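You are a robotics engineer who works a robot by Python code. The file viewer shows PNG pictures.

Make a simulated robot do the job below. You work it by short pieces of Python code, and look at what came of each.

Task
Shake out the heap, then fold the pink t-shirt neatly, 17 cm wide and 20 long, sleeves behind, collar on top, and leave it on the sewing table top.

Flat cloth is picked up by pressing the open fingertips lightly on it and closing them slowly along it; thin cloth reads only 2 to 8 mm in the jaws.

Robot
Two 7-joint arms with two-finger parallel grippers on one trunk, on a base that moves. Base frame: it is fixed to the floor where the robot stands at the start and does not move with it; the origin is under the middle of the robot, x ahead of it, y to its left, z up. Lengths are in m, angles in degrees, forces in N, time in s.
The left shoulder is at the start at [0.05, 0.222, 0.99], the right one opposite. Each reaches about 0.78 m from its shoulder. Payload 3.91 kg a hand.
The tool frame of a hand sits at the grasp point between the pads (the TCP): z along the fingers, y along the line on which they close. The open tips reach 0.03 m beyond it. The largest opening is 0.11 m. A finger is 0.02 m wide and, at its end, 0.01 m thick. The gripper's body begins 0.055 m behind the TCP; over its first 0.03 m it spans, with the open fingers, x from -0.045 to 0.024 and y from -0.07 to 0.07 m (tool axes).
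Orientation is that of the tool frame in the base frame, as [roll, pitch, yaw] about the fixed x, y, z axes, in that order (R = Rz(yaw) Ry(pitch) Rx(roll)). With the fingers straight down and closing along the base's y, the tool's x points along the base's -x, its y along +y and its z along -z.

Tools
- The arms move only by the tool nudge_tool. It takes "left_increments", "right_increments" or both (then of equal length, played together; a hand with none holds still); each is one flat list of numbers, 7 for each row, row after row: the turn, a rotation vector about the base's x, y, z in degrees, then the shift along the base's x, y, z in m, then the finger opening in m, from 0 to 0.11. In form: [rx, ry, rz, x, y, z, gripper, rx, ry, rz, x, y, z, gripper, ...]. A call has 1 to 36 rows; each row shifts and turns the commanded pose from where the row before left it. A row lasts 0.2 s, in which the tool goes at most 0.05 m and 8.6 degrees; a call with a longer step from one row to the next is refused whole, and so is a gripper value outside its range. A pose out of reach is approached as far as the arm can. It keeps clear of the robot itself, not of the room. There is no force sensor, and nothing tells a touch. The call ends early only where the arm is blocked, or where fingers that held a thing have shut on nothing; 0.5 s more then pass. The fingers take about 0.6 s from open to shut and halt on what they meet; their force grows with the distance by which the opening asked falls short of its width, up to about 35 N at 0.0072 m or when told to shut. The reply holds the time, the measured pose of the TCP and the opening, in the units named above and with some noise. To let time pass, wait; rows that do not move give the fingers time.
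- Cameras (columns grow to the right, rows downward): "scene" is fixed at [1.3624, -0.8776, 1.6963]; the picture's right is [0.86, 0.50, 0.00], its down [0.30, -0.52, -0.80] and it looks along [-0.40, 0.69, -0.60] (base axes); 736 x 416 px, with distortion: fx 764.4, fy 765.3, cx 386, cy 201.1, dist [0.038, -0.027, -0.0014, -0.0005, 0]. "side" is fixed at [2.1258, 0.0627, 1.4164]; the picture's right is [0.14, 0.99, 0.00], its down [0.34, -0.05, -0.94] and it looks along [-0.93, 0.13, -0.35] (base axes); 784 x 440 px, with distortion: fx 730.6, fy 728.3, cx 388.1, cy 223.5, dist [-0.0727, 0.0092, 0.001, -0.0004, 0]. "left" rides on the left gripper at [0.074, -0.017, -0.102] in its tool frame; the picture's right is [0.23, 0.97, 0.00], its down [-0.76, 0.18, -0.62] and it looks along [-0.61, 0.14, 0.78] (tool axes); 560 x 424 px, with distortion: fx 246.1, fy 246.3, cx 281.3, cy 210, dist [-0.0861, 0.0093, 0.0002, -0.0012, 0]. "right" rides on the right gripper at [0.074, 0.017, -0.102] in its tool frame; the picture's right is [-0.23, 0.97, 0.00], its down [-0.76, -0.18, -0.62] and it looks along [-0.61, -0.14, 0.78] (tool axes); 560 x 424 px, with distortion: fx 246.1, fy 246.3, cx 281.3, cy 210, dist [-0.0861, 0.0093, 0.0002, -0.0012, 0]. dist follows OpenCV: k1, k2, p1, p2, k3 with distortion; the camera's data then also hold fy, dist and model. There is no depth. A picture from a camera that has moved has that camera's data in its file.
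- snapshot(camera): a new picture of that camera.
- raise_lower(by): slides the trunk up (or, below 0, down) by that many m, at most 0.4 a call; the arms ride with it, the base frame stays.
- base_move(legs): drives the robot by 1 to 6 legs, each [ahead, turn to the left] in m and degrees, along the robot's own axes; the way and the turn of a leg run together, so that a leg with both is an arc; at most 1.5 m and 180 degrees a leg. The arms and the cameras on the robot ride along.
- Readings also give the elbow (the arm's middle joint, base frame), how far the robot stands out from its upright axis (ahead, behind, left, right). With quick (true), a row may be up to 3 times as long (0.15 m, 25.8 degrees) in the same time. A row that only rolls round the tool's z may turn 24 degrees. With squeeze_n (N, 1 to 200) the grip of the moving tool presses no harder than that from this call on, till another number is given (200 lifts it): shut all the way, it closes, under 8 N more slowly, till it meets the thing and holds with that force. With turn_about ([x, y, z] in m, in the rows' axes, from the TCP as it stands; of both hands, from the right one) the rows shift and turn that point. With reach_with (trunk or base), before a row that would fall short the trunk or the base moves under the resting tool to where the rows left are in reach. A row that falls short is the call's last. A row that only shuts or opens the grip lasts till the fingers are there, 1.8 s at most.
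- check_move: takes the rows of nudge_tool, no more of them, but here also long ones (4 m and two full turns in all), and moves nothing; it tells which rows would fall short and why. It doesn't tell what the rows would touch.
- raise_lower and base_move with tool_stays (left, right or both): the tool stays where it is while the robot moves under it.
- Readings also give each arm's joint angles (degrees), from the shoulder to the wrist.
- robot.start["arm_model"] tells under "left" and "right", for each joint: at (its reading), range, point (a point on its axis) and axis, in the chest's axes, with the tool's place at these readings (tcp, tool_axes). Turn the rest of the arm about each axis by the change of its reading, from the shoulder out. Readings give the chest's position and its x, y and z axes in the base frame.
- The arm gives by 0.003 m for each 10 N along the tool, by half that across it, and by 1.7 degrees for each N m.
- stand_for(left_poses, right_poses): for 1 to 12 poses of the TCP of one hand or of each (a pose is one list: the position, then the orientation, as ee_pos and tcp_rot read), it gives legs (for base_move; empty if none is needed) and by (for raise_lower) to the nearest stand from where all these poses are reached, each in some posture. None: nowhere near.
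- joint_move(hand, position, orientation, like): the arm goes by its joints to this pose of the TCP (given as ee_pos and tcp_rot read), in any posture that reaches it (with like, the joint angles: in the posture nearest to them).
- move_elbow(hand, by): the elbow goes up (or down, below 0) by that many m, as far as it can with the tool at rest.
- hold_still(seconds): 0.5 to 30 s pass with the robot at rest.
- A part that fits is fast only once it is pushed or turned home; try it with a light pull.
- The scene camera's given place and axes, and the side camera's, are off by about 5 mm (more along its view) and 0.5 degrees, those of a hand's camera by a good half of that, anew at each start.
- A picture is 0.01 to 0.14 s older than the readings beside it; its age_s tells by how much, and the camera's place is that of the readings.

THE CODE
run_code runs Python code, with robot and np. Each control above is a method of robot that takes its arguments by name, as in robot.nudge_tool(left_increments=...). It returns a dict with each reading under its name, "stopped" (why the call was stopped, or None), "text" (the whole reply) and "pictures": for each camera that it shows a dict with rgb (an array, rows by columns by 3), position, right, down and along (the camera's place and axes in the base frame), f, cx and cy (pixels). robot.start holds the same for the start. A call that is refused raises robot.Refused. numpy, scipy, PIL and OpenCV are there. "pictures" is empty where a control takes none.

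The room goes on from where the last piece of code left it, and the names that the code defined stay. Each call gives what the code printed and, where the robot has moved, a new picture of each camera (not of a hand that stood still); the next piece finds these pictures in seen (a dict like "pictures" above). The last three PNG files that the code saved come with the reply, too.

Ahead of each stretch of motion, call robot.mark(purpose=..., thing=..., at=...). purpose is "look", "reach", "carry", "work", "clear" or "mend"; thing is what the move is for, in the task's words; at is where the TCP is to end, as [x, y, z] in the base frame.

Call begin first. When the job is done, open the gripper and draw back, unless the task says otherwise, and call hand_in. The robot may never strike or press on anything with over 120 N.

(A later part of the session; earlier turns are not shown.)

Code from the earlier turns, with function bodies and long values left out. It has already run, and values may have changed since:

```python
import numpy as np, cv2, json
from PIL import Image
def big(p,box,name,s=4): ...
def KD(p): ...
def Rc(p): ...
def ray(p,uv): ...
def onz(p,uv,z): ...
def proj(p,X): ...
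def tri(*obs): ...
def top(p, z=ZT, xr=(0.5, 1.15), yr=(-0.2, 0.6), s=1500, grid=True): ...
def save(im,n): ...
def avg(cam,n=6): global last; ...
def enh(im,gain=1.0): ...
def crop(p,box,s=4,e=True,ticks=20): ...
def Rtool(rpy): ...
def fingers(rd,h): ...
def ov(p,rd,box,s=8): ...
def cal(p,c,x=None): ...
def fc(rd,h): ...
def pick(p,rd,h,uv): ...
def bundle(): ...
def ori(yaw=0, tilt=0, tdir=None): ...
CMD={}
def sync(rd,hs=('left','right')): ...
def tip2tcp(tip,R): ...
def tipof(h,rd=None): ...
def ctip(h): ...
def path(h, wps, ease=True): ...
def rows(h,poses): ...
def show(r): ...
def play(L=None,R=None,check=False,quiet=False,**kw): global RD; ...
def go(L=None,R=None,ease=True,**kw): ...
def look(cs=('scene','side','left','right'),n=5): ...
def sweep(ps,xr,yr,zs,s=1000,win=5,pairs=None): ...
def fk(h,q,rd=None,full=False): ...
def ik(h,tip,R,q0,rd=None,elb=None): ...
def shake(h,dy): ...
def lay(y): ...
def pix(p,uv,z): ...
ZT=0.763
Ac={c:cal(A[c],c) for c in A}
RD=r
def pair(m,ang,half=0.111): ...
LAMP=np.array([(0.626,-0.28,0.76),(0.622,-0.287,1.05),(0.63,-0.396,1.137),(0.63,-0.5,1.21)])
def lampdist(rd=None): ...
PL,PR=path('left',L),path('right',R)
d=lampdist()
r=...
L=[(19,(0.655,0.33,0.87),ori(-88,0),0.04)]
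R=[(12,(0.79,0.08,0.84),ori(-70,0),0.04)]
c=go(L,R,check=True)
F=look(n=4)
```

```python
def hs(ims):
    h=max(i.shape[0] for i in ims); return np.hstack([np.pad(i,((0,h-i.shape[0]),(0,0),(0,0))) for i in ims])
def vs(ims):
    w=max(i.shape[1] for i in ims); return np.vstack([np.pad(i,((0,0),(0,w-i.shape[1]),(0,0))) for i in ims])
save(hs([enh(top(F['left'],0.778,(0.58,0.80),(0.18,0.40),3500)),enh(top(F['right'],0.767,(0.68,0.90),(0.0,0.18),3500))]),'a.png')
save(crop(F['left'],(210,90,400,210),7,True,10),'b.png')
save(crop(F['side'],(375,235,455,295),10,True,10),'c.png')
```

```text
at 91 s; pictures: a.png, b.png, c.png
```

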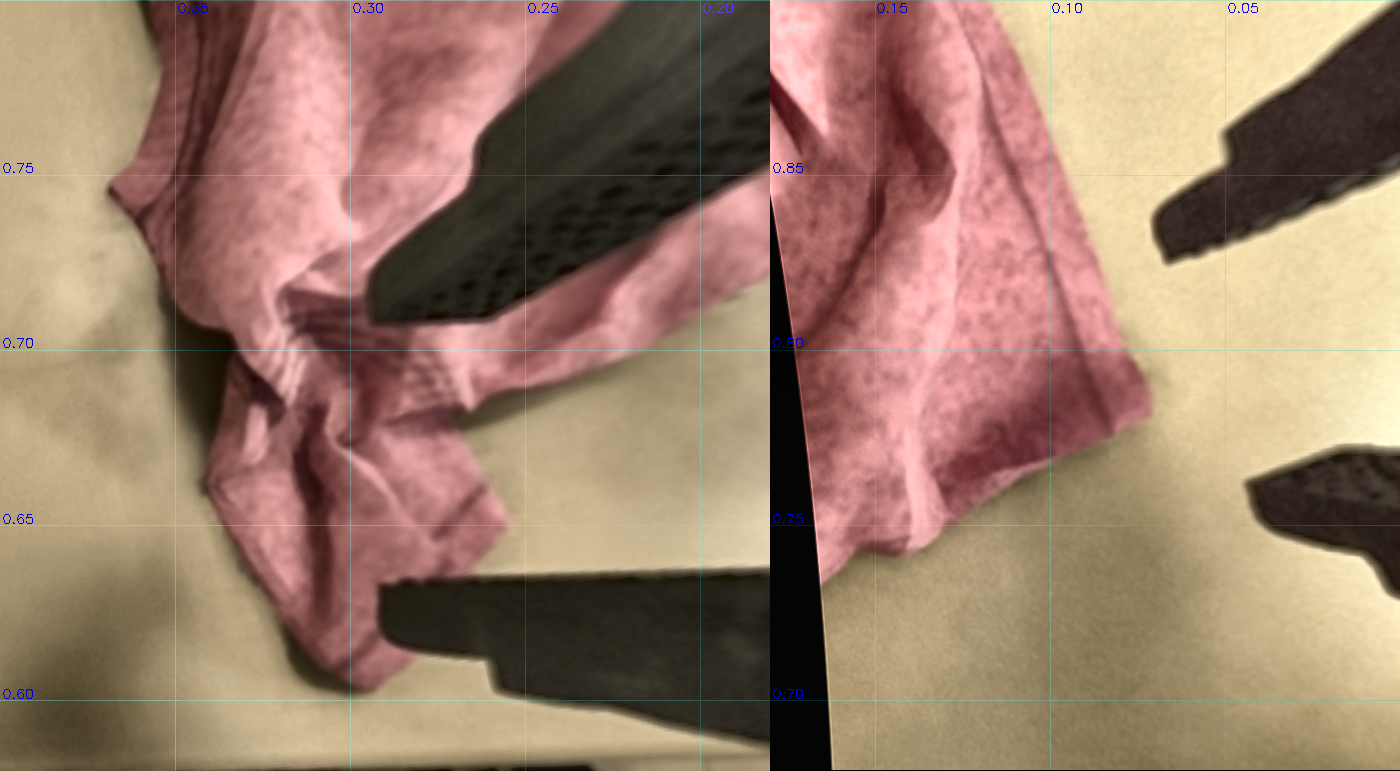

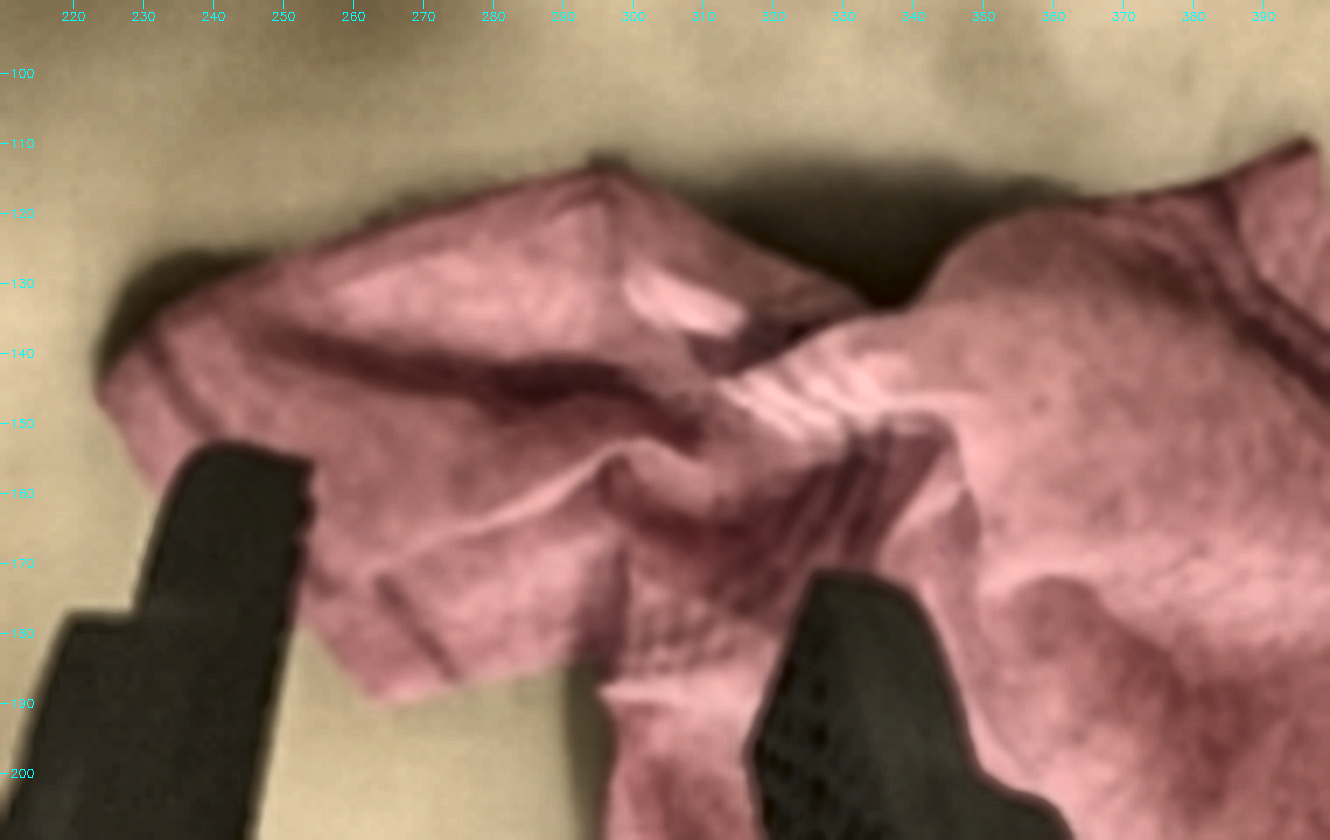

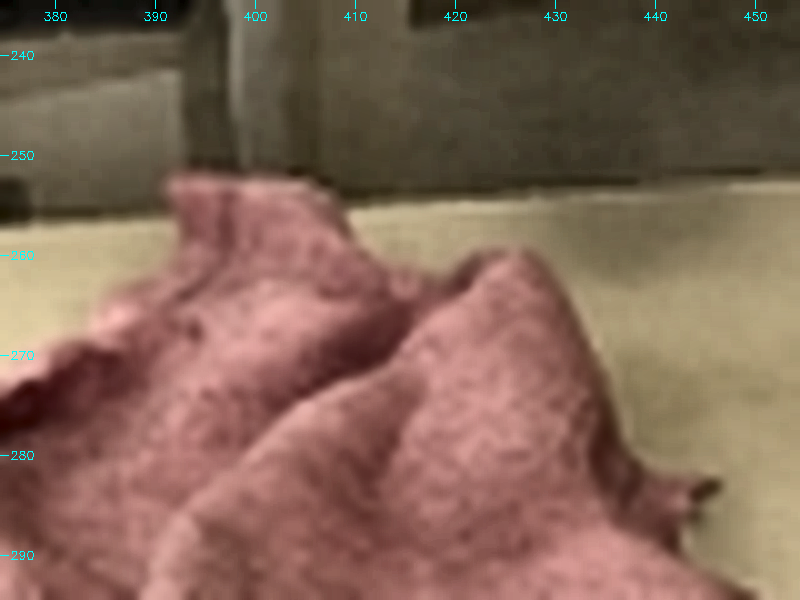

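```python
cuff=tri((F['left'],(223,146)),(F['side'],(392,253)),(Ac['scene'] if False else F['scene'],(352,158))); print(cuff)
print(tri((F['left'],(223,146)),(F['side'],(392,253))))
hem=onz(F['right'],(270,139),0.767); print(hem)
```

```text
(array([0.6021, 0.282 , 0.7702]), [array([0. , 7.6]), array([4. , 1.8]), array([-2.2, -0.4])])
(array([0.5978, 0.2806, 0.7685]), [array([-4. ,  7.1]), array([3.2, 1.8])])
[0.78341687 0.07168951 0.767     ]
at 91 s; pictures: none, as the robot has not moved
```

```python
print('collar',tri((F['left'],(397,109.5)),(F['side'],(446,283))))
print('far cuff',tri((F['left'],(515,233)),(F['side'],(419,346)),(F['scene'],(521,222))))
print('hem',tri((F['right'],(270,139)),(F['side'],(304,296)),(F['scene'],(369.5,239.5))))
save(hs([ov(F['scene'],RD,(345,170,415,250),9),ov(F['side'],RD,(295,230,335,300),9),ov(F['side'],RD,(385,190,445,270),9)]),'a.png')
for z in (0.765,0.775,0.785,0.795):
    X=onz(F['left'],[(223,146),(263,189),(231,133)],z); print(z,X.round(3)[:,:2].tolist(),proj(F['scene'],X).round(1).tolist(),proj(F['side'],X).round(1).tolist())
```

```text
collar (array([0.7534, 0.367 , 0.7638]), [array([-0.4,  0.5]), array([0.3, 0. ])])
far cuff (array([1.0082, 0.2677, 0.7663]), [array([-2.6,  1.2]), array([ 1.7, -0.6]), array([0.7, 0.4])])
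hem (array([0.7822, 0.0701, 0.7668]), [array([-1.5,  1.5]), array([ 0.6, -0.1]), array([0.6, 0.4])])
0.765 [[0.6, 0.288], [0.651, 0.247], [0.606, 0.303]] [[350.5, 158.2], [360.4, 174.2], [356.7, 155.5]] [[398.4, 256.5], [383.5, 266.2], [405.6, 257.1]]
0.775 [[0.602, 0.293], [0.65, 0.254], [0.607, 0.308]] [[352.2, 153.4], [361.7, 168.6], [358.1, 150.9]] [[400.6, 252.6], [386.4, 261.8], [407.5, 253.2]]
0.785 [[0.603, 0.298], [0.649, 0.26], [0.609, 0.312]] [[353.8, 148.7], [362.9, 163.1], [359.5, 146.3]] [[402.9, 248.6], [389.4, 257.3], [409.5, 249.2]]
0.795 [[0.605, 0.302], [0.649, 0.267], [0.61, 0.316]] [[355.5, 143.9], [364.2, 157.5], [360.9, 141.7]] [[405.2, 244.7], [392.3, 252.8], [411.5, 245.2]]
at 91 s; pictures: a.png
```

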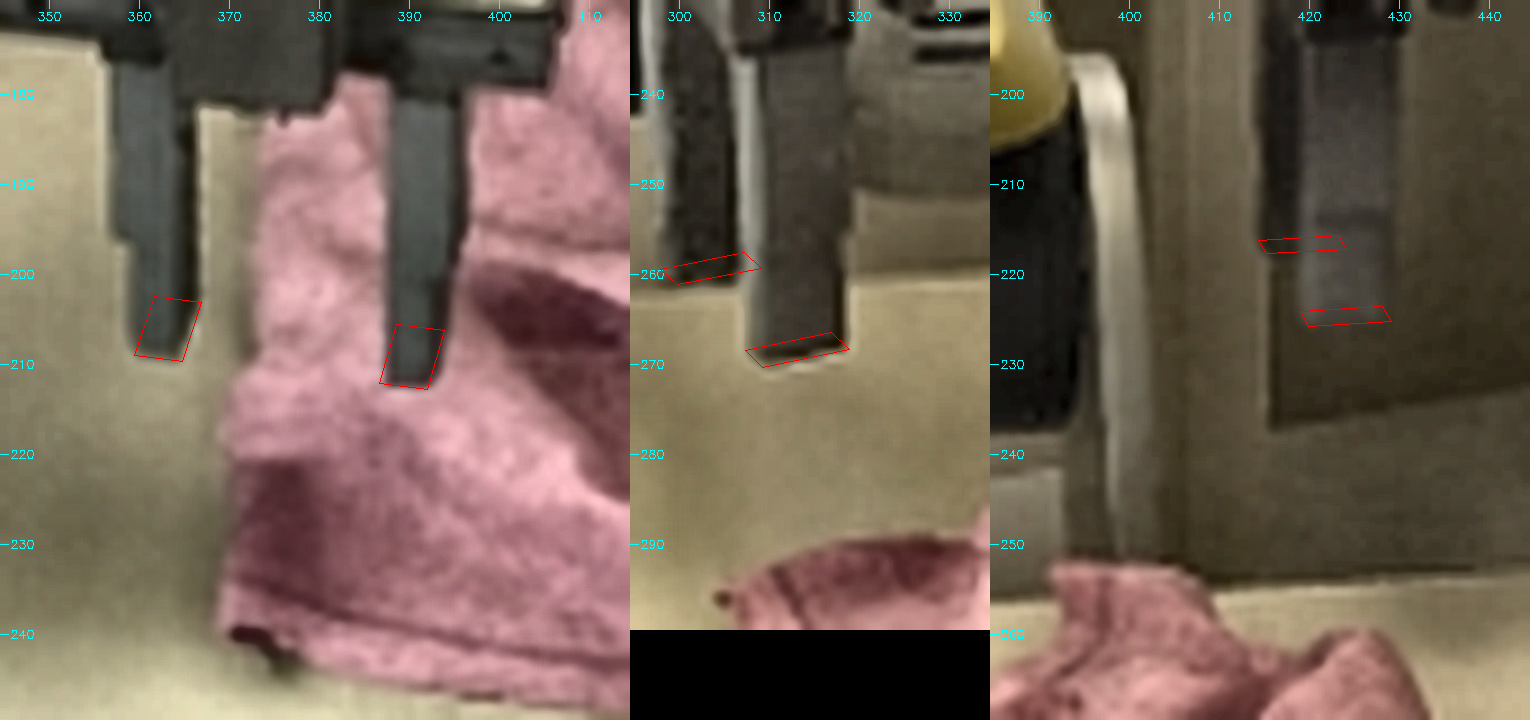

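```python
L=[(4,(0.614,0.297,0.795),ori(-90),0.036),(3,(0.612,0.293,0.7625),None,None)]
R=[(4,(0.781,0.084,0.785),ori(-68),0.03),(3,(0.781,0.084,0.7622),None,None)]
c=go(L,R,check=True)
if 'every row is in reach' in c['text']:
    go(L,R)
    robot.mark(purpose="work",thing="pink t-shirt, pinch near cuff and hem corner",at=[0.612,0.293,0.793])
    go([(6,None,None,0.0),(1,None,None,0.0)],[(6,None,None,0.0),(1,None,None,0.0)])
```

```text
left_increments 7 max step 0.028 0.5
right_increments 7 max step 0.017 0.5
every row is in reach
left tip [0.6116 0.2933 0.763 ] cmd [0.612  0.293  0.7625] rot [179.8, 0.2, 90.1] w 0.0352 elb [0.685, 0.537, 1.119] q [94.9, 32.8, -129.5, 139.2, 62.7, -63.5, 21.2]
right tip [0.7812 0.0844 0.7627] cmd [0.781  0.084  0.7622] rot [180.0, -0.2, 112.0] w 0.03 elb [0.706, -0.17, 1.097] q [89.0, 26.2, -113.4, 102.2, -96.2, 66.8, -34.2]
t 93.0 chest [0.3789, 0.1647, 1.11] stopped None
left tip [0.6119 0.2933 0.763 ] cmd [0.612  0.293  0.7625] rot [179.9, -0.1, 90.1] w 0.0026 elb [0.686, 0.536, 1.119] q [94.9, 32.5, -129.4, 139.0, 63.3, -63.6, 21.0]
right tip [0.7816 0.0837 0.763 ] cmd [0.781  0.084  0.7622] rot [-179.9, -0.1, 112.1] w 0.0022 elb [0.706, -0.171, 1.097] q [89.0, 26.3, -113.3, 102.1, -96.0, 66.9, -34.5]
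t 95.6 chest [0.3789, 0.1648, 1.1099] stopped None
at 96 s; pictures: scene, right, left, side
```

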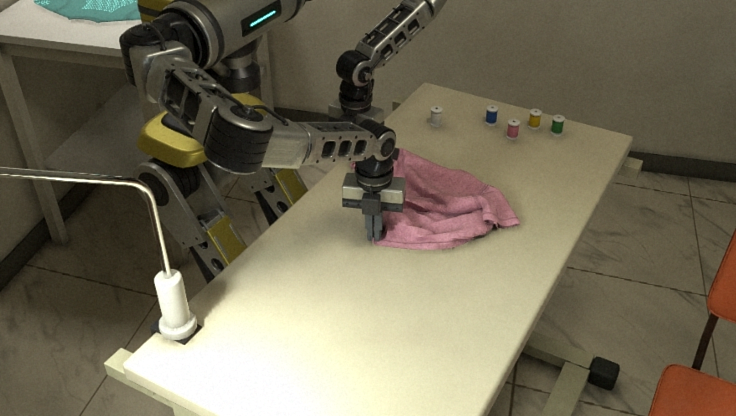

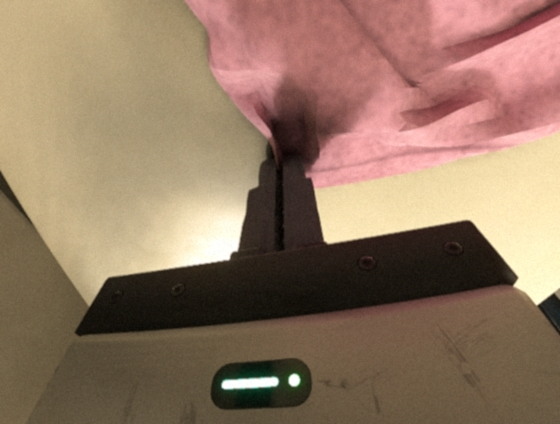

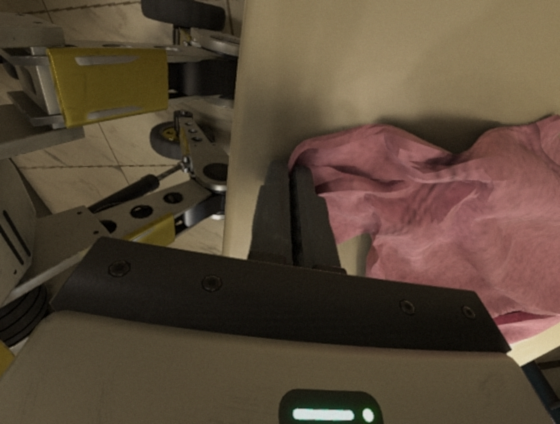

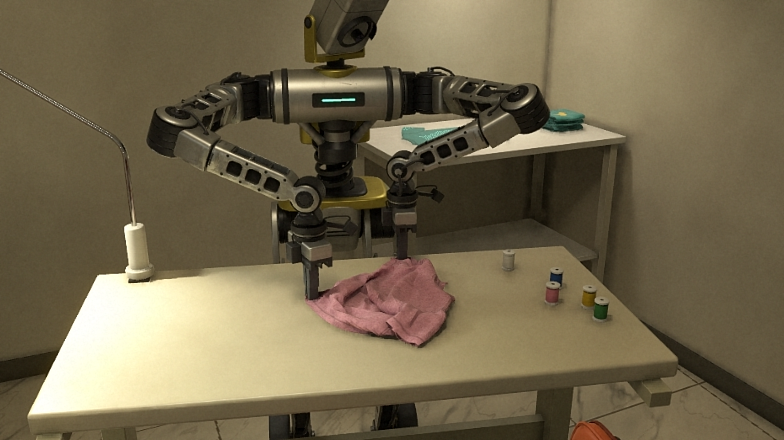

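```python
robot.mark(purpose="work",thing="shake out the pink t-shirt by its side",at=[0.87,0.275,1.24])
L=[(5,(0.70,0.288,0.89),None,None),(9,(0.87,0.277,1.215),ori(-90,12,0),None)]
R=[(5,(0.79,0.06,0.85),ori(-82),None),(9,(0.87,0.033,1.155),ori(-90,12,0),None)]
c=go(L,R,check=True)
if 'every row is in reach' in c['text']:
    r=go(L,R)
    if not r['stopped']:
        def sh(h): return [(ctip(h)+[d[0],0,d[1]],CMD[h][1],0.0) for d in [(-0.03,0.05),(0.04,-0.03),(-0.03,0.05),(0.04,-0.03),(0.01,0),(0.01,0)]]
        c=play(sh('left'),sh('right'),check=True)
        if 'every row is in reach' in c['text']: play(sh('left'),sh('right'),quick=True)
print(lampdist())
```

```text
left_increments 14 max step 0.049 1.3
right_increments 14 max step 0.042 2.8
every row is in reach
left tip [0.8695 0.2775 1.2154] cmd [0.87  0.277 1.215] rot [168.0, -0.2, 90.0] w 0.0026 elb [0.637, 0.461, 1.309] q [134.0, 17.7, -99.6, 62.5, 117.0, -104.5, -44.9]
right tip [0.87   0.0332 1.1558] cmd [0.87  0.033 1.155] rot [168.0, 0.2, 90.2] w 0.0022 elb [0.654, -0.1761, 1.268] q [125.5, 27.6, -93.2, 77.9, -71.2, 102.0, -38.3]
t 98.9 chest [0.3791, 0.1648, 1.1102] stopped None
left_increments 6 max step 0.106 0.0
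right_increments 6 max step 0.106 0.0
every row is in reach
left tip [0.8795 0.2776 1.2151] cmd [0.88  0.277 1.215] rot [168.1, -0.1, 90.0] w 0.0026 elb [0.643, 0.453, 1.306] q [132.9, 16.3, -99.4, 58.9, 115.9, -104.9, -46.8]
right tip [0.8802 0.0325 1.1552] cmd [0.88  0.033 1.155] rot [168.0, 0.2, 90.2] w 0.0022 elb [0.651, -0.169, 1.277] q [127.8, 26.1, -98.4, 74.9, -68.6, 99.3, -41.1]
t 100.5 chest [0.3787, 0.1648, 1.1098] stopped None
0.235
at 100 s; pictures: scene, right, left, side
```

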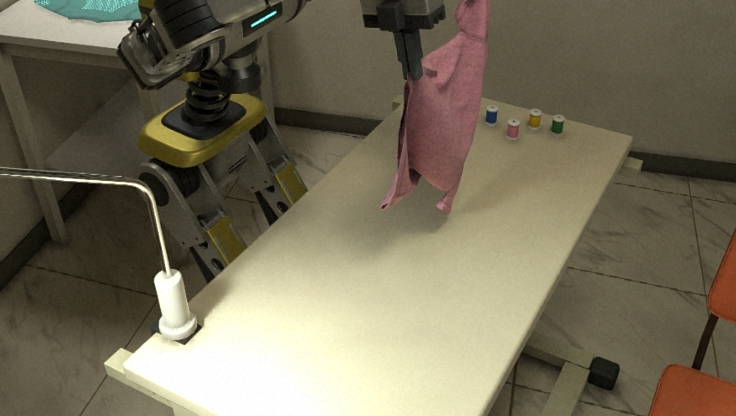

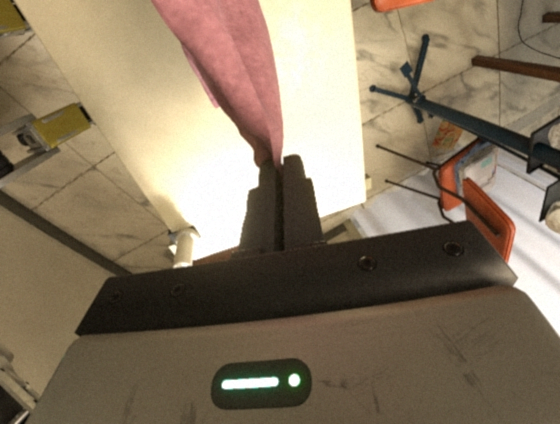

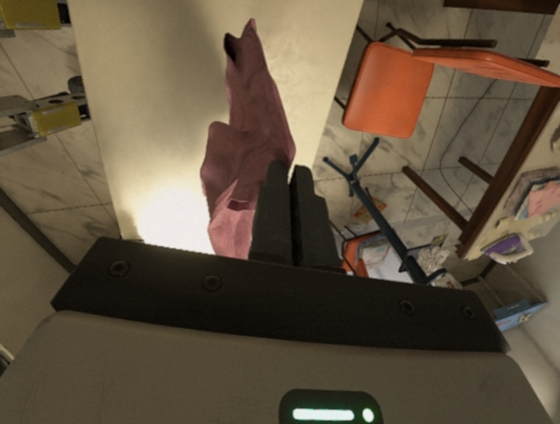

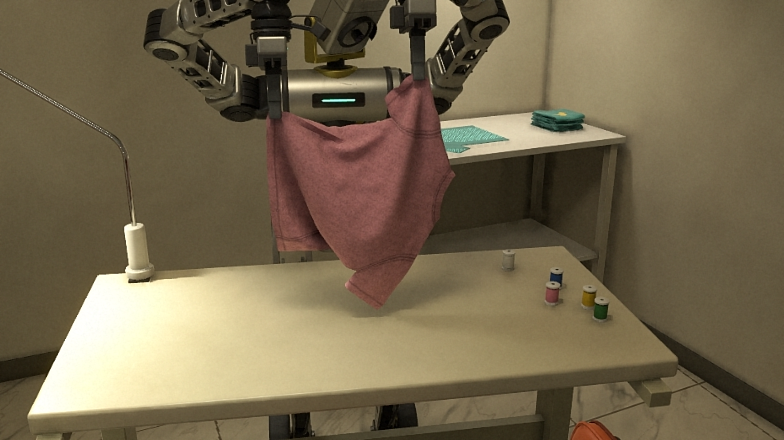

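```python
F=look(n=3)
save(crop(F['side'],(250,55,480,320),5,True,10),'a.png')
save(crop(F['scene'],(350,0,510,230),5,True,10),'b.png')
def onx(p,uv,x):
    d=ray(p,uv);o=np.array(p['position']);return (o+d*((x-o[0])/d[:,0])[:,None]).round(3)
print(onx(F['side'],[(272,118),(330,127),(390,118),(385,96),(415,78),(441,131),(455,174),(438,218),(415,254),(380,307),(347,287),(357,270),(277,250)],0.88))
```

```text
[[0.88  0.028 1.153]
 [0.88  0.126 1.134]
 [0.88  0.23  1.147]
 [0.88  0.222 1.185]
 [0.88  0.274 1.215]
 [0.88  0.321 1.121]
 [0.88  0.349 1.04 ]
 [0.88  0.319 0.957]
 [0.88  0.277 0.887]
 [0.88  0.211 0.781]
 [0.88  0.149 0.828]
 [0.88  0.169 0.861]
 [0.88  0.024 0.909]]
at 104 s; pictures: a.png, b.png
```

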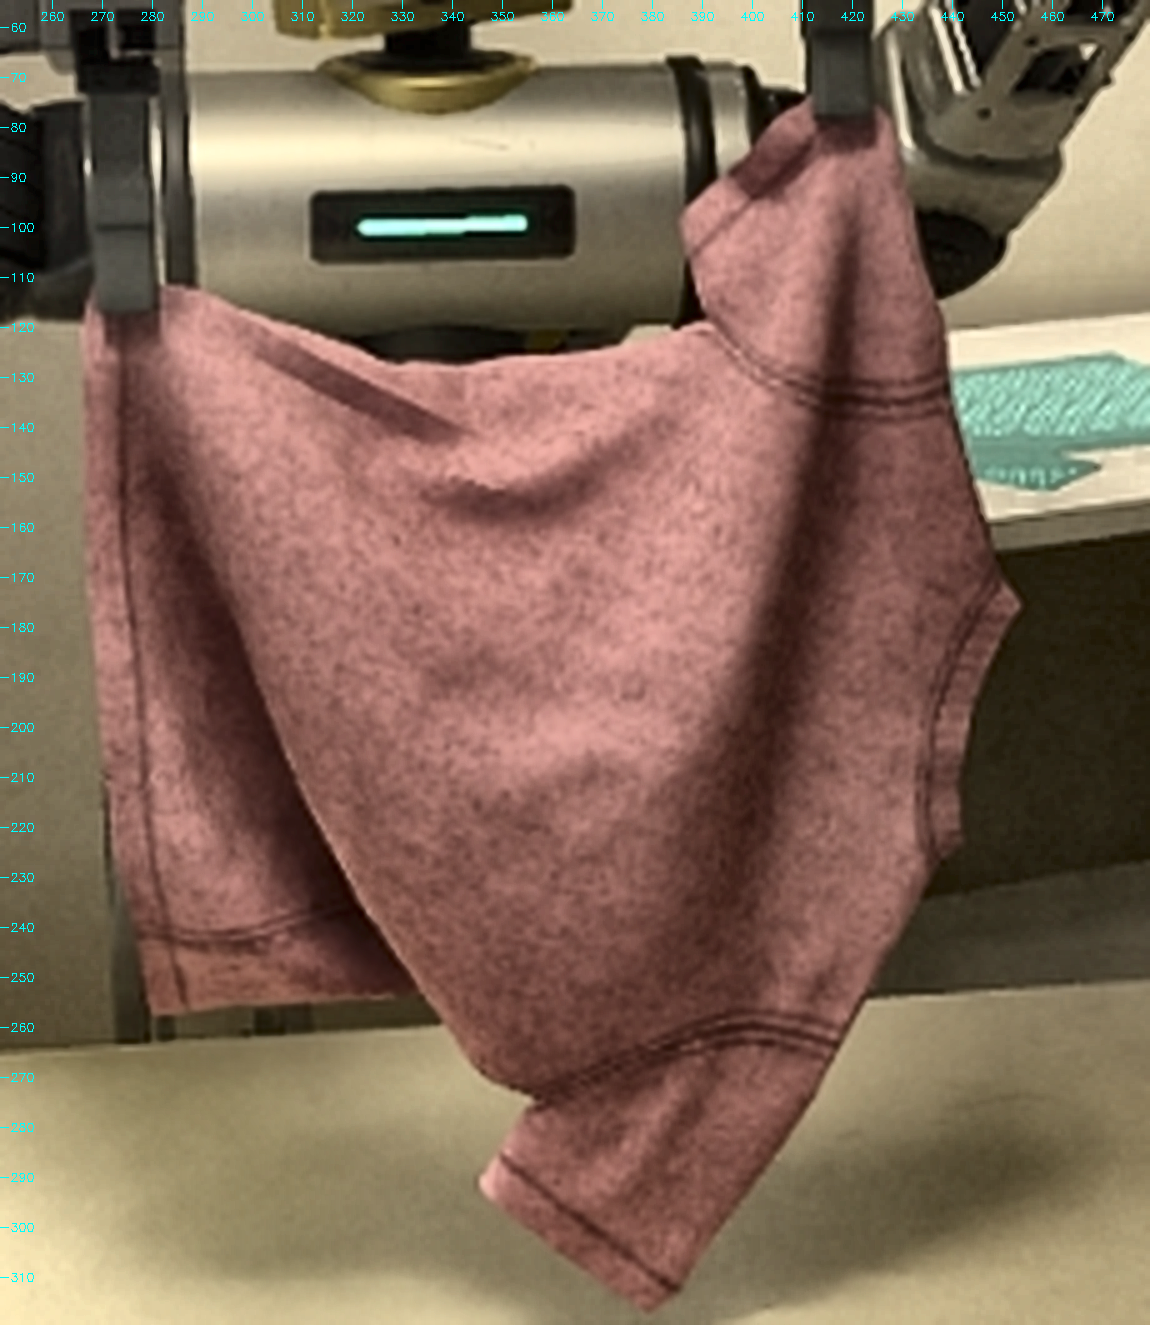

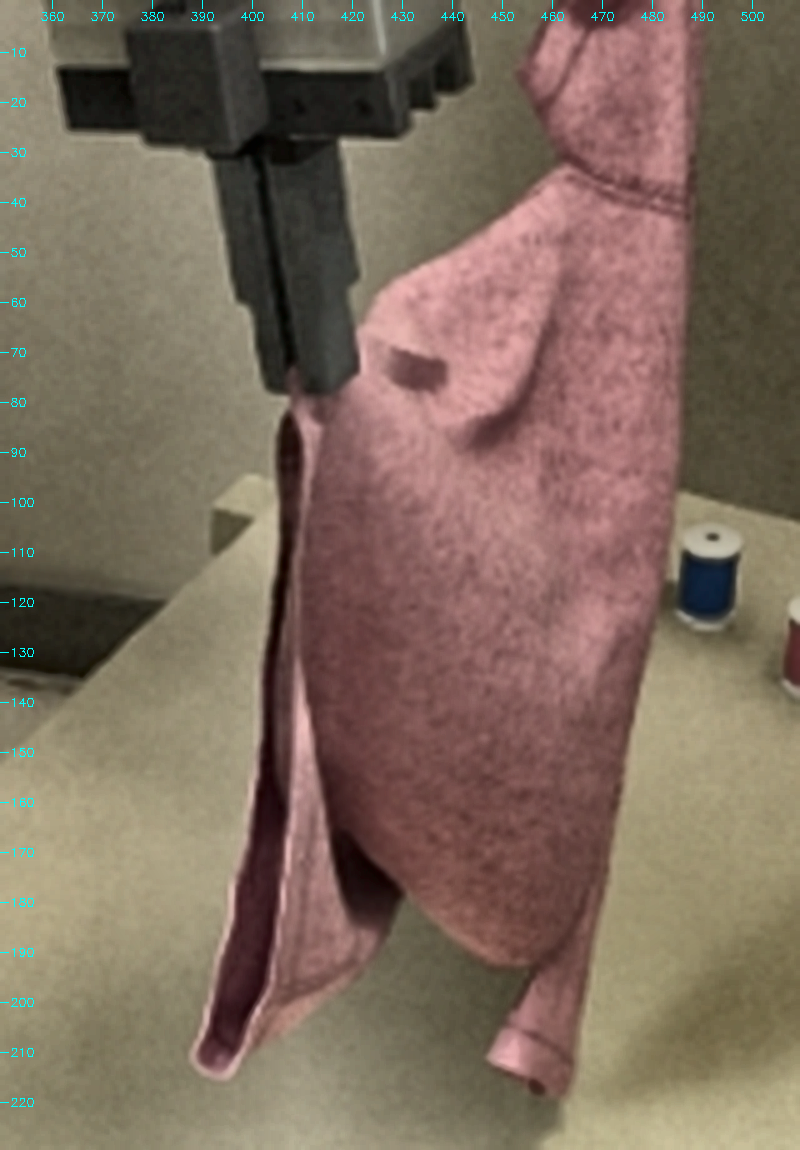

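```python
from PIL import ImageDraw
def chain(xz,Lc=0.375,N=16,cd=1.5,mu=0.4,T=None):
    dt=0.001; t=np.arange(len(xz))*0.2; T=T or t[-1]+0.8
    ts=np.arange(0,T,dt); from scipy.ndimage import gaussian_filter1d as g1
    H=np.c_[g1(np.interp(ts-0.2,t,xz[:,0]),55,mode='nearest'),g1(np.interp(ts-0.2,t,xz[:,1]),55,mode='nearest')]
    l=Lc/N; P=np.array([[H[0,0],H[0,1]-i*l] for i in range(N+1)]);V=np.zeros_like(P);out=[]
    for k in range(len(ts)):
        tn=np.gradient(P,axis=0);tn/=np.linalg.norm(tn,axis=1,keepdims=True)+1e-9;n=np.c_[-tn[:,1],tn[:,0]];vn=(V*n).sum(1,keepdims=True)
        V+=dt*(np.array([0,-9.81])-cd*vn*abs(vn)*n-0.3*V);Q=P+V*dt;Q[0]=H[k]
        for it in range(6):
            for o in (0,1):
                d=Q[o+1::2]-Q[o:-1:2];L_=np.linalg.norm(d,axis=1,keepdims=True);c=d*(1-l/L_)/2;Q[o+1::2]-=c;Q[o:-1:2]+=c
            Q[0]=H[k]
        m=(Q[:,1]<ZT)&(Q[:,0]<1.11)&(P[:,1]>ZT-0.01);pen=ZT-Q[m,1];Q[m,1]=ZT;dx=Q[m,0]-P[m,0];Q[m,0]-=np.clip(dx,-mu*pen,mu*pen)
        V=(Q-P)/dt;P=Q
        if k%100==0: out.append(P.copy())
    return out
FL=np.array([(0.88,1.155),(0.82,1.16),(0.78,1.165),(0.88,1.165),(0.98,1.14),(0.97,1.05),(0.91,0.95),(0.84,0.875),(0.78,0.825),(0.73,0.795),(0.70,0.782),(0.685,0.777)])
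im=Image.new('RGB',(1400,560),'white');dr=ImageDraw.Draw(im)
for j,cd in enumerate((0,2.5)):
    o=chain(FL,cd=cd)
    f=lambda p:(j*700+(p[0]-0.55)*900,540-(p[1]-0.65)*900)
    dr.line([f((0.585,ZT)),f((1.11,ZT))],fill='black')
    for i,P in enumerate(o): dr.line([f(p) for p in P],fill=(int(255*i/len(o)),80,255-int(255*i/len(o)))); dr.text(f(P[-1]),str(i),fill='black')
im.save('a.png')
```

```text
at 104 s; pictures: a.png
```

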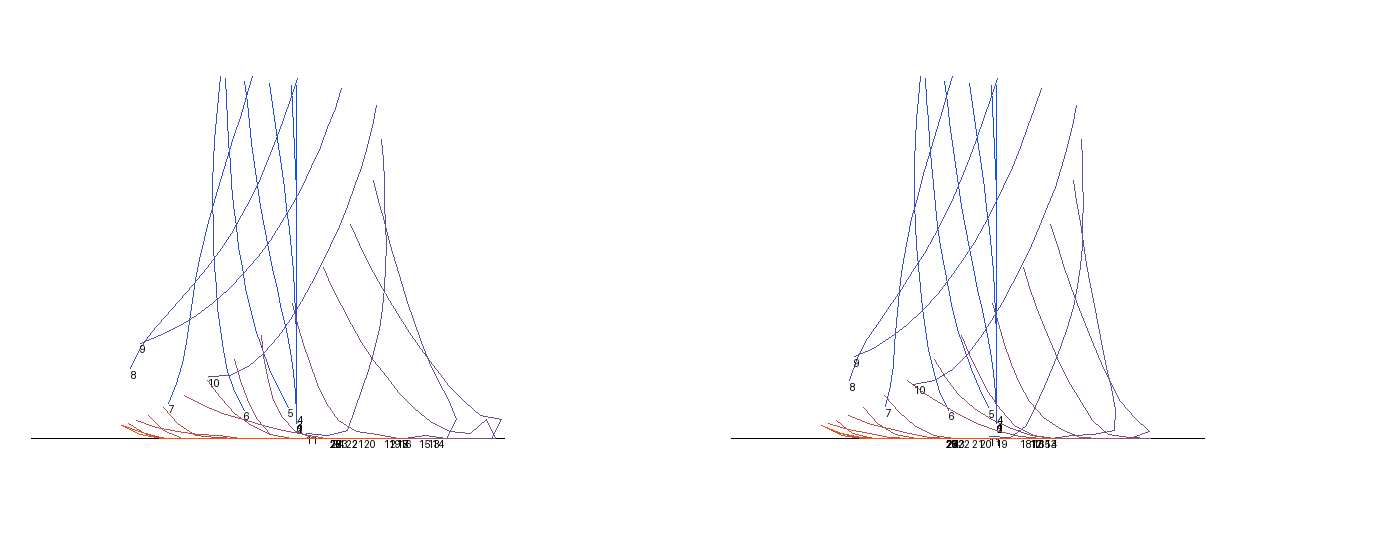

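```python
FL=np.array([(0.88,1.155),(0.84,1.175),(0.82,1.19),(0.90,1.195),(0.98,1.19),(0.98,1.15),(0.92,1.02),(0.85,0.915),(0.795,0.855),(0.75,0.815),(0.715,0.793),(0.695,0.782),(0.685,0.777)])
im=Image.new('RGB',(1500,600),'white');dr=ImageDraw.Draw(im)
for j,cd in enumerate((0,2.5)):
    o=chain(FL,cd=cd)
    f=lambda p:(j*750+(p[0]-0.55)*900,580-(p[1]-0.65)*900)
    dr.line([f((0.585,ZT)),f((1.11,ZT))],fill='black')
    for i,P in enumerate(o): dr.line([f(p) for p in P],fill=(int(255*i/len(o)),80,255-int(255*i/len(o)))); dr.text(f(P[-1]),str(i),fill='black')
    print(o[-1][-1])
im.save('a.png')
tl=[12,14,16,24,32,32,24,16,10,5,2,0,0]
dz=[0.06,0.058,0.056,0.055,0.055,0.052,0.04,0.032,0.025,0.02,0.015,0.01,0.006]
dx=[0,0,0,0,0,-0.01,-0.035,-0.045,-0.05,-0.052,-0.054,-0.055,-0.056]
yL=[0.277,0.285,0.29,0.292,0.292,0.292,0.292,0.292,0.292,0.292,0.292,0.292,0.292]
yR=[0.033,0.026,0.022,0.021,0.021,0.021,0.021,0.021,0.021,0.021,0.021,0.021,0.021]
PL=[(np.array([FL[i,0]+dx[i],yL[i],FL[i,1]+dz[i]]),ori(-90,tl[i],0),0.0) for i in range(1,len(FL))]
PR=[(np.array([FL[i,0],yR[i],FL[i,1]]),ori(-90,tl[i],0),0.0) for i in range(1,len(FL))]
print([round(np.linalg.norm(a_[0]-b_[0]),3) for a_,b_ in zip(PL,PR)])
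c=play(PL,PR,check=True)
```

```text
[0.93573861 0.7036438 ]
[0.64857962 0.763     ]
[np.float64(0.265), np.float64(0.274), np.float64(0.277), np.float64(0.277), np.float64(0.276), np.float64(0.276), np.float64(0.277), np.float64(0.277), np.float64(0.277), np.float64(0.277), np.float64(0.277), np.float64(0.277)]
left_increments 12 max step 0.162 8.0
right_increments 12 max step 0.14 8.0
every row is in reach
at 104 s; pictures: scene, side, a.png
```

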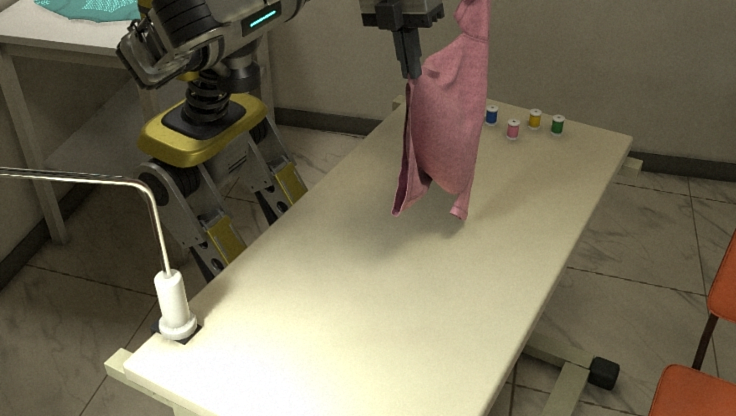

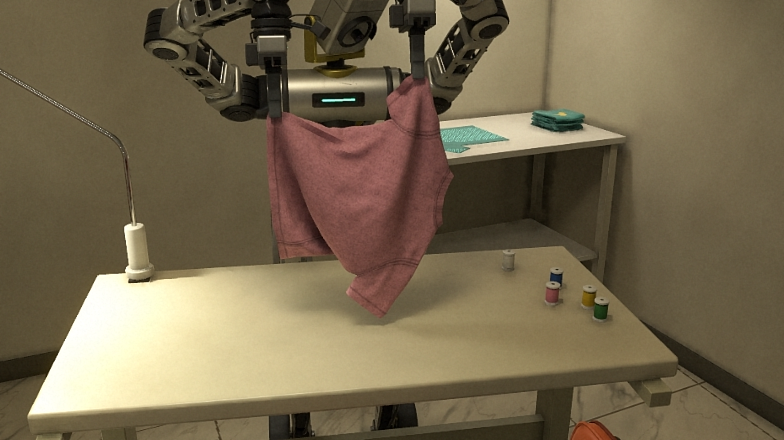

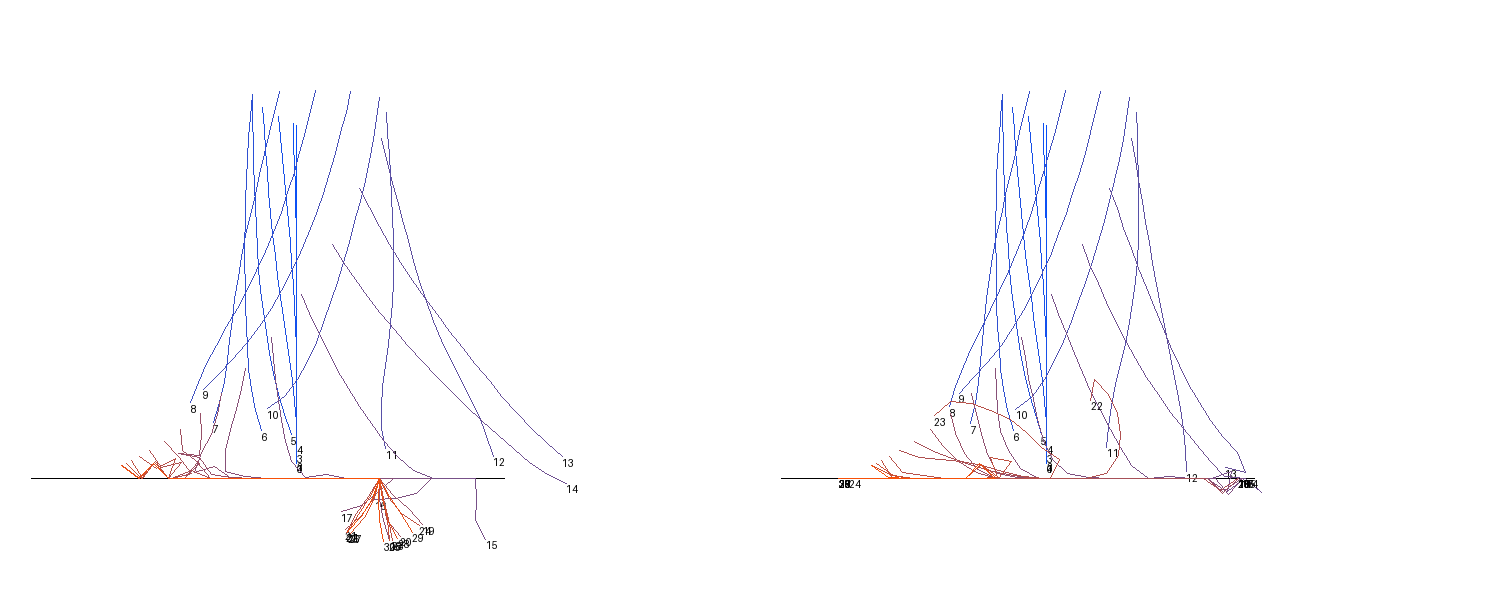

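```python
FL=np.array([(0.88,1.155),(0.84,1.175),(0.82,1.19),(0.90,1.195),(0.98,1.19),(0.975,1.15),(0.92,1.035),(0.855,0.935),(0.805,0.872),(0.765,0.833),(0.735,0.807),(0.712,0.791),(0.695,0.781),(0.685,0.776)])
tl=[12,14,16,24,32,32,24,16,10,5,2,0,0,0]
dz=[0.06,0.058,0.056,0.055,0.055,0.052,0.043,0.034,0.027,0.021,0.016,0.011,0.007,0.004]
dx=[0,0,0,0,0,-0.012,-0.032,-0.043,-0.048,-0.051,-0.053,-0.054,-0.055,-0.055]
yL=[0.277,0.285,0.29]+[0.292]*11; yR=[0.033,0.026,0.022]+[0.021]*11
PL=[(np.array([FL[i,0]+dx[i],yL[i],FL[i,1]+dz[i]]),ori(-90,tl[i],0),0.0) for i in range(1,len(FL))]
PR=[(np.array([FL[i,0],yR[i],FL[i,1]]),ori(-90,tl[i],0),0.0) for i in range(1,len(FL))]
c=play(PL,PR,check=True)
if 'every row is in reach' in c['text']:
    robot.mark(purpose="work",thing="pink t-shirt, swing it out flat on the table",at=[0.63,0.292,0.81])
    play(PL,PR,quick=True)
print(lampdist())
F=look(n=3)
save(hs([enh(top(F[c],0.768,(0.56,1.08),(-0.06,0.44),1500)) for c in ('scene','side')]),'a.png')
save(crop(F['side'],(255,235,475,365),5),'b.png')
```

```text
left_increments 13 max step 0.141 8.0
right_increments 13 max step 0.124 8.0
every row is in reach
left tip [0.6294 0.2916 0.7804] cmd [0.63  0.292 0.78 ] rot [-179.9, 0.1, 89.9] w 0.0026 elb [0.682, 0.539, 1.139] q [99.1, 33.3, -128.0, 137.5, 69.7, -62.4, 16.2]
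right tip [0.6856 0.0213 0.7765] cmd [0.685 0.021 0.776] rot [179.8, -0.1, 90.0] w 0.0022 elb [0.667, -0.238, 1.122] q [95.4, 41.1, -122.4, 128.8, -106.0, 65.1, 0.5]
t 107.0 chest [0.379, 0.1648, 1.111] stopped None
0.098
at 107 s; pictures: scene, right, left, side, a.png, b.png
```

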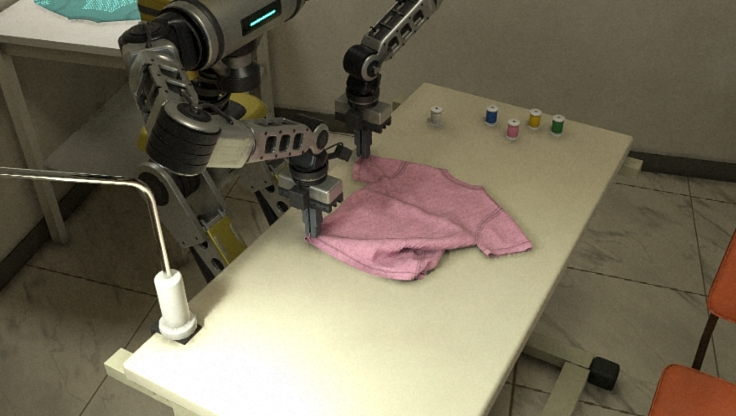

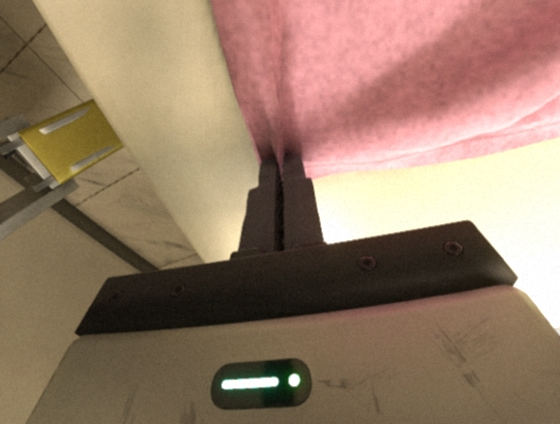

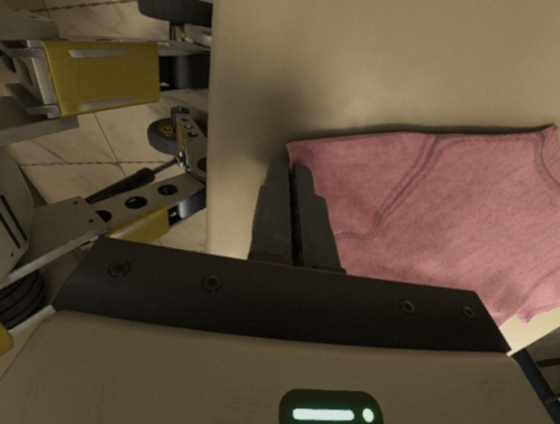

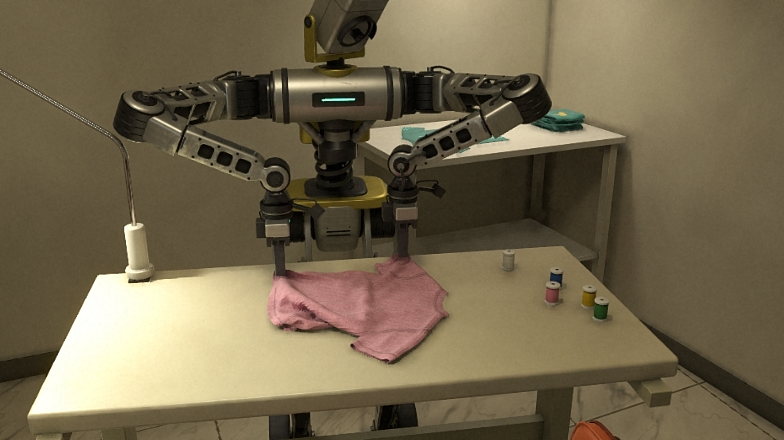

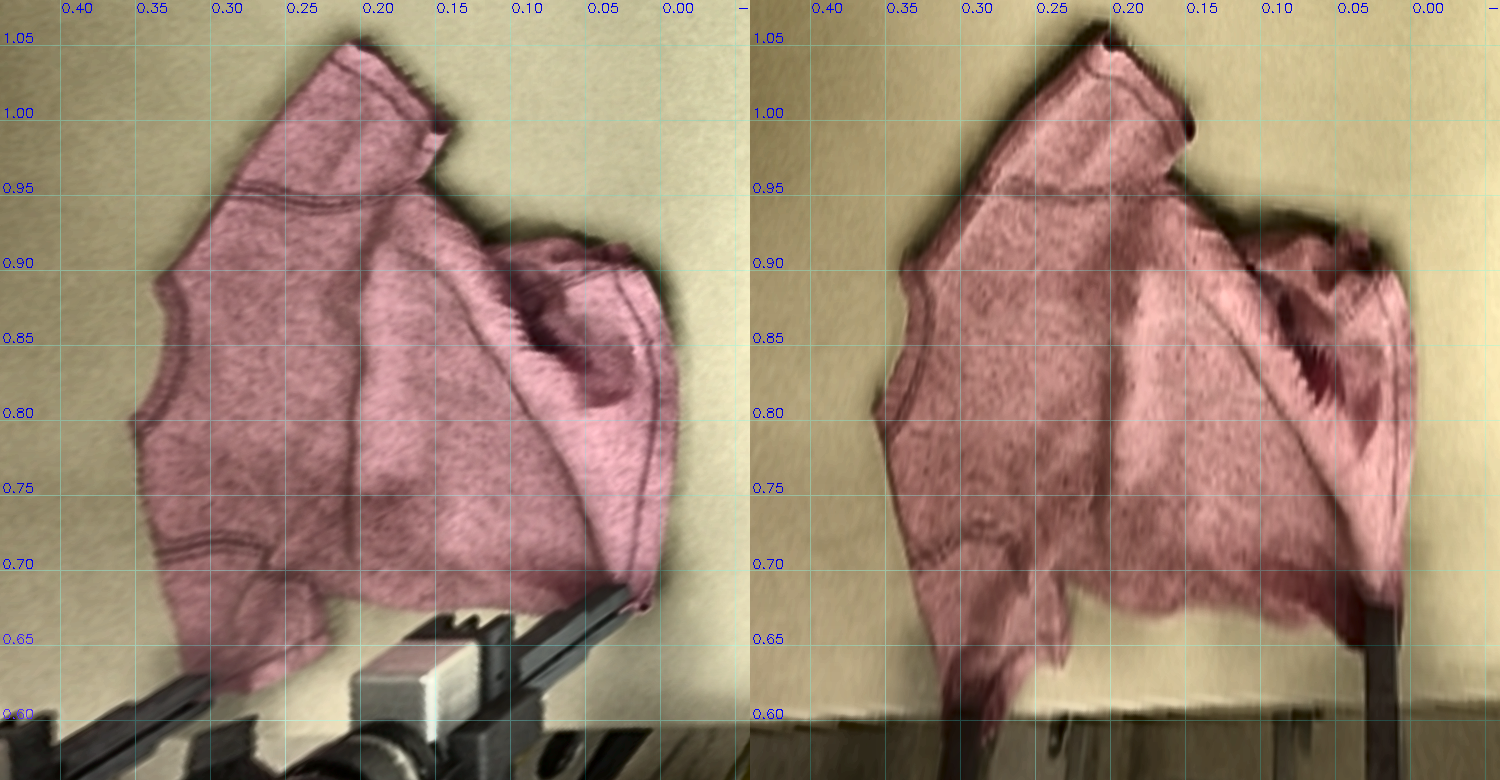

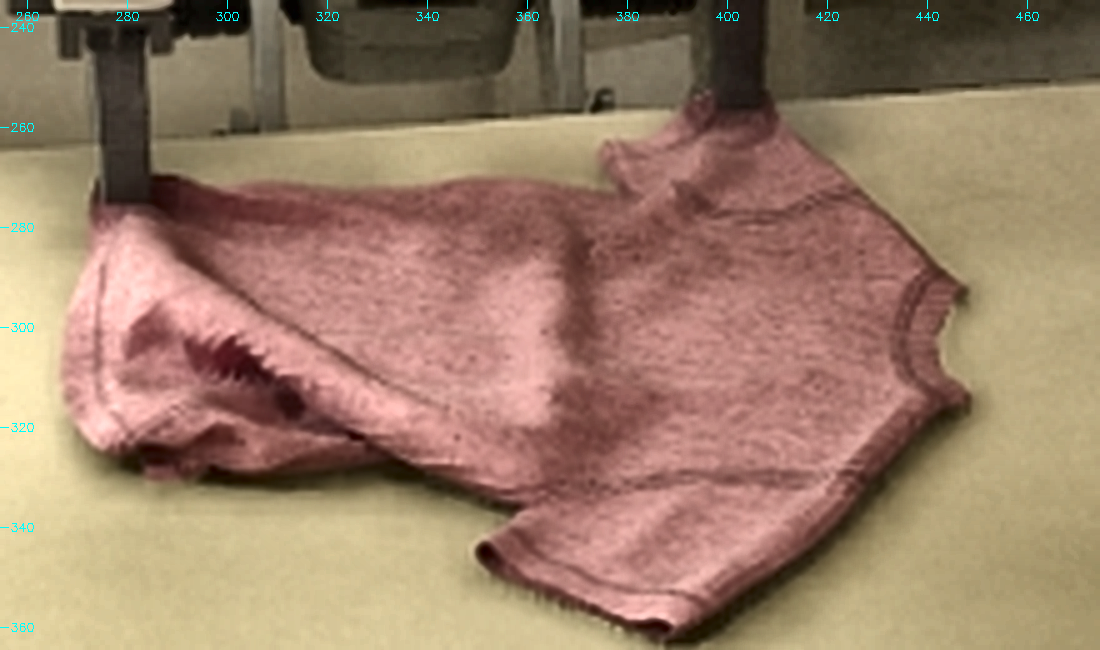

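```python
robot.mark(purpose="reach",thing="pink t-shirt, far hem corner",at=[0.90,0.0,0.80])
play(R=[(ctip('right'),CMD['right'][1],0.028)],quiet=True)
go(R=[(2,(0.695,0.018,0.815),None,None),(7,(0.90,-0.01,0.86),ori(-90,12,90),0.04)])
print(lampdist())
F=look(n=3)
save(enh(top(F['right'],0.772,(0.78,0.98),(-0.04,0.16),4500)),'a.png')
save(crop(F['side'],(255,270,345,340),12,True,10),'b.png')
save(crop(F['scene'],(360,225,470,295),10,True,10),'c.png')
```

```text
left tip [0.6301 0.2921 0.7803] cmd [0.63  0.292 0.78 ] rot [-180.0, 0.1, 89.9] w 0.0026 elb [0.682, 0.54, 1.139] q [99.3, 33.5, -127.9, 137.6, 69.9, -62.5, 15.9]
right tip [ 0.9003 -0.0095  0.8607] cmd [ 0.9  -0.01  0.86] rot [-179.7, -11.9, 90.1] w 0.0403 elb [0.676, -0.225, 1.135] q [97.5, 38.3, -108.4, 80.7, -72.1, 70.1, -51.9]
t 109.9 chest [0.379, 0.1648, 1.1097] stopped None
0.118
at 110 s; pictures: scene, right, side, a.png, b.png, c.png
```

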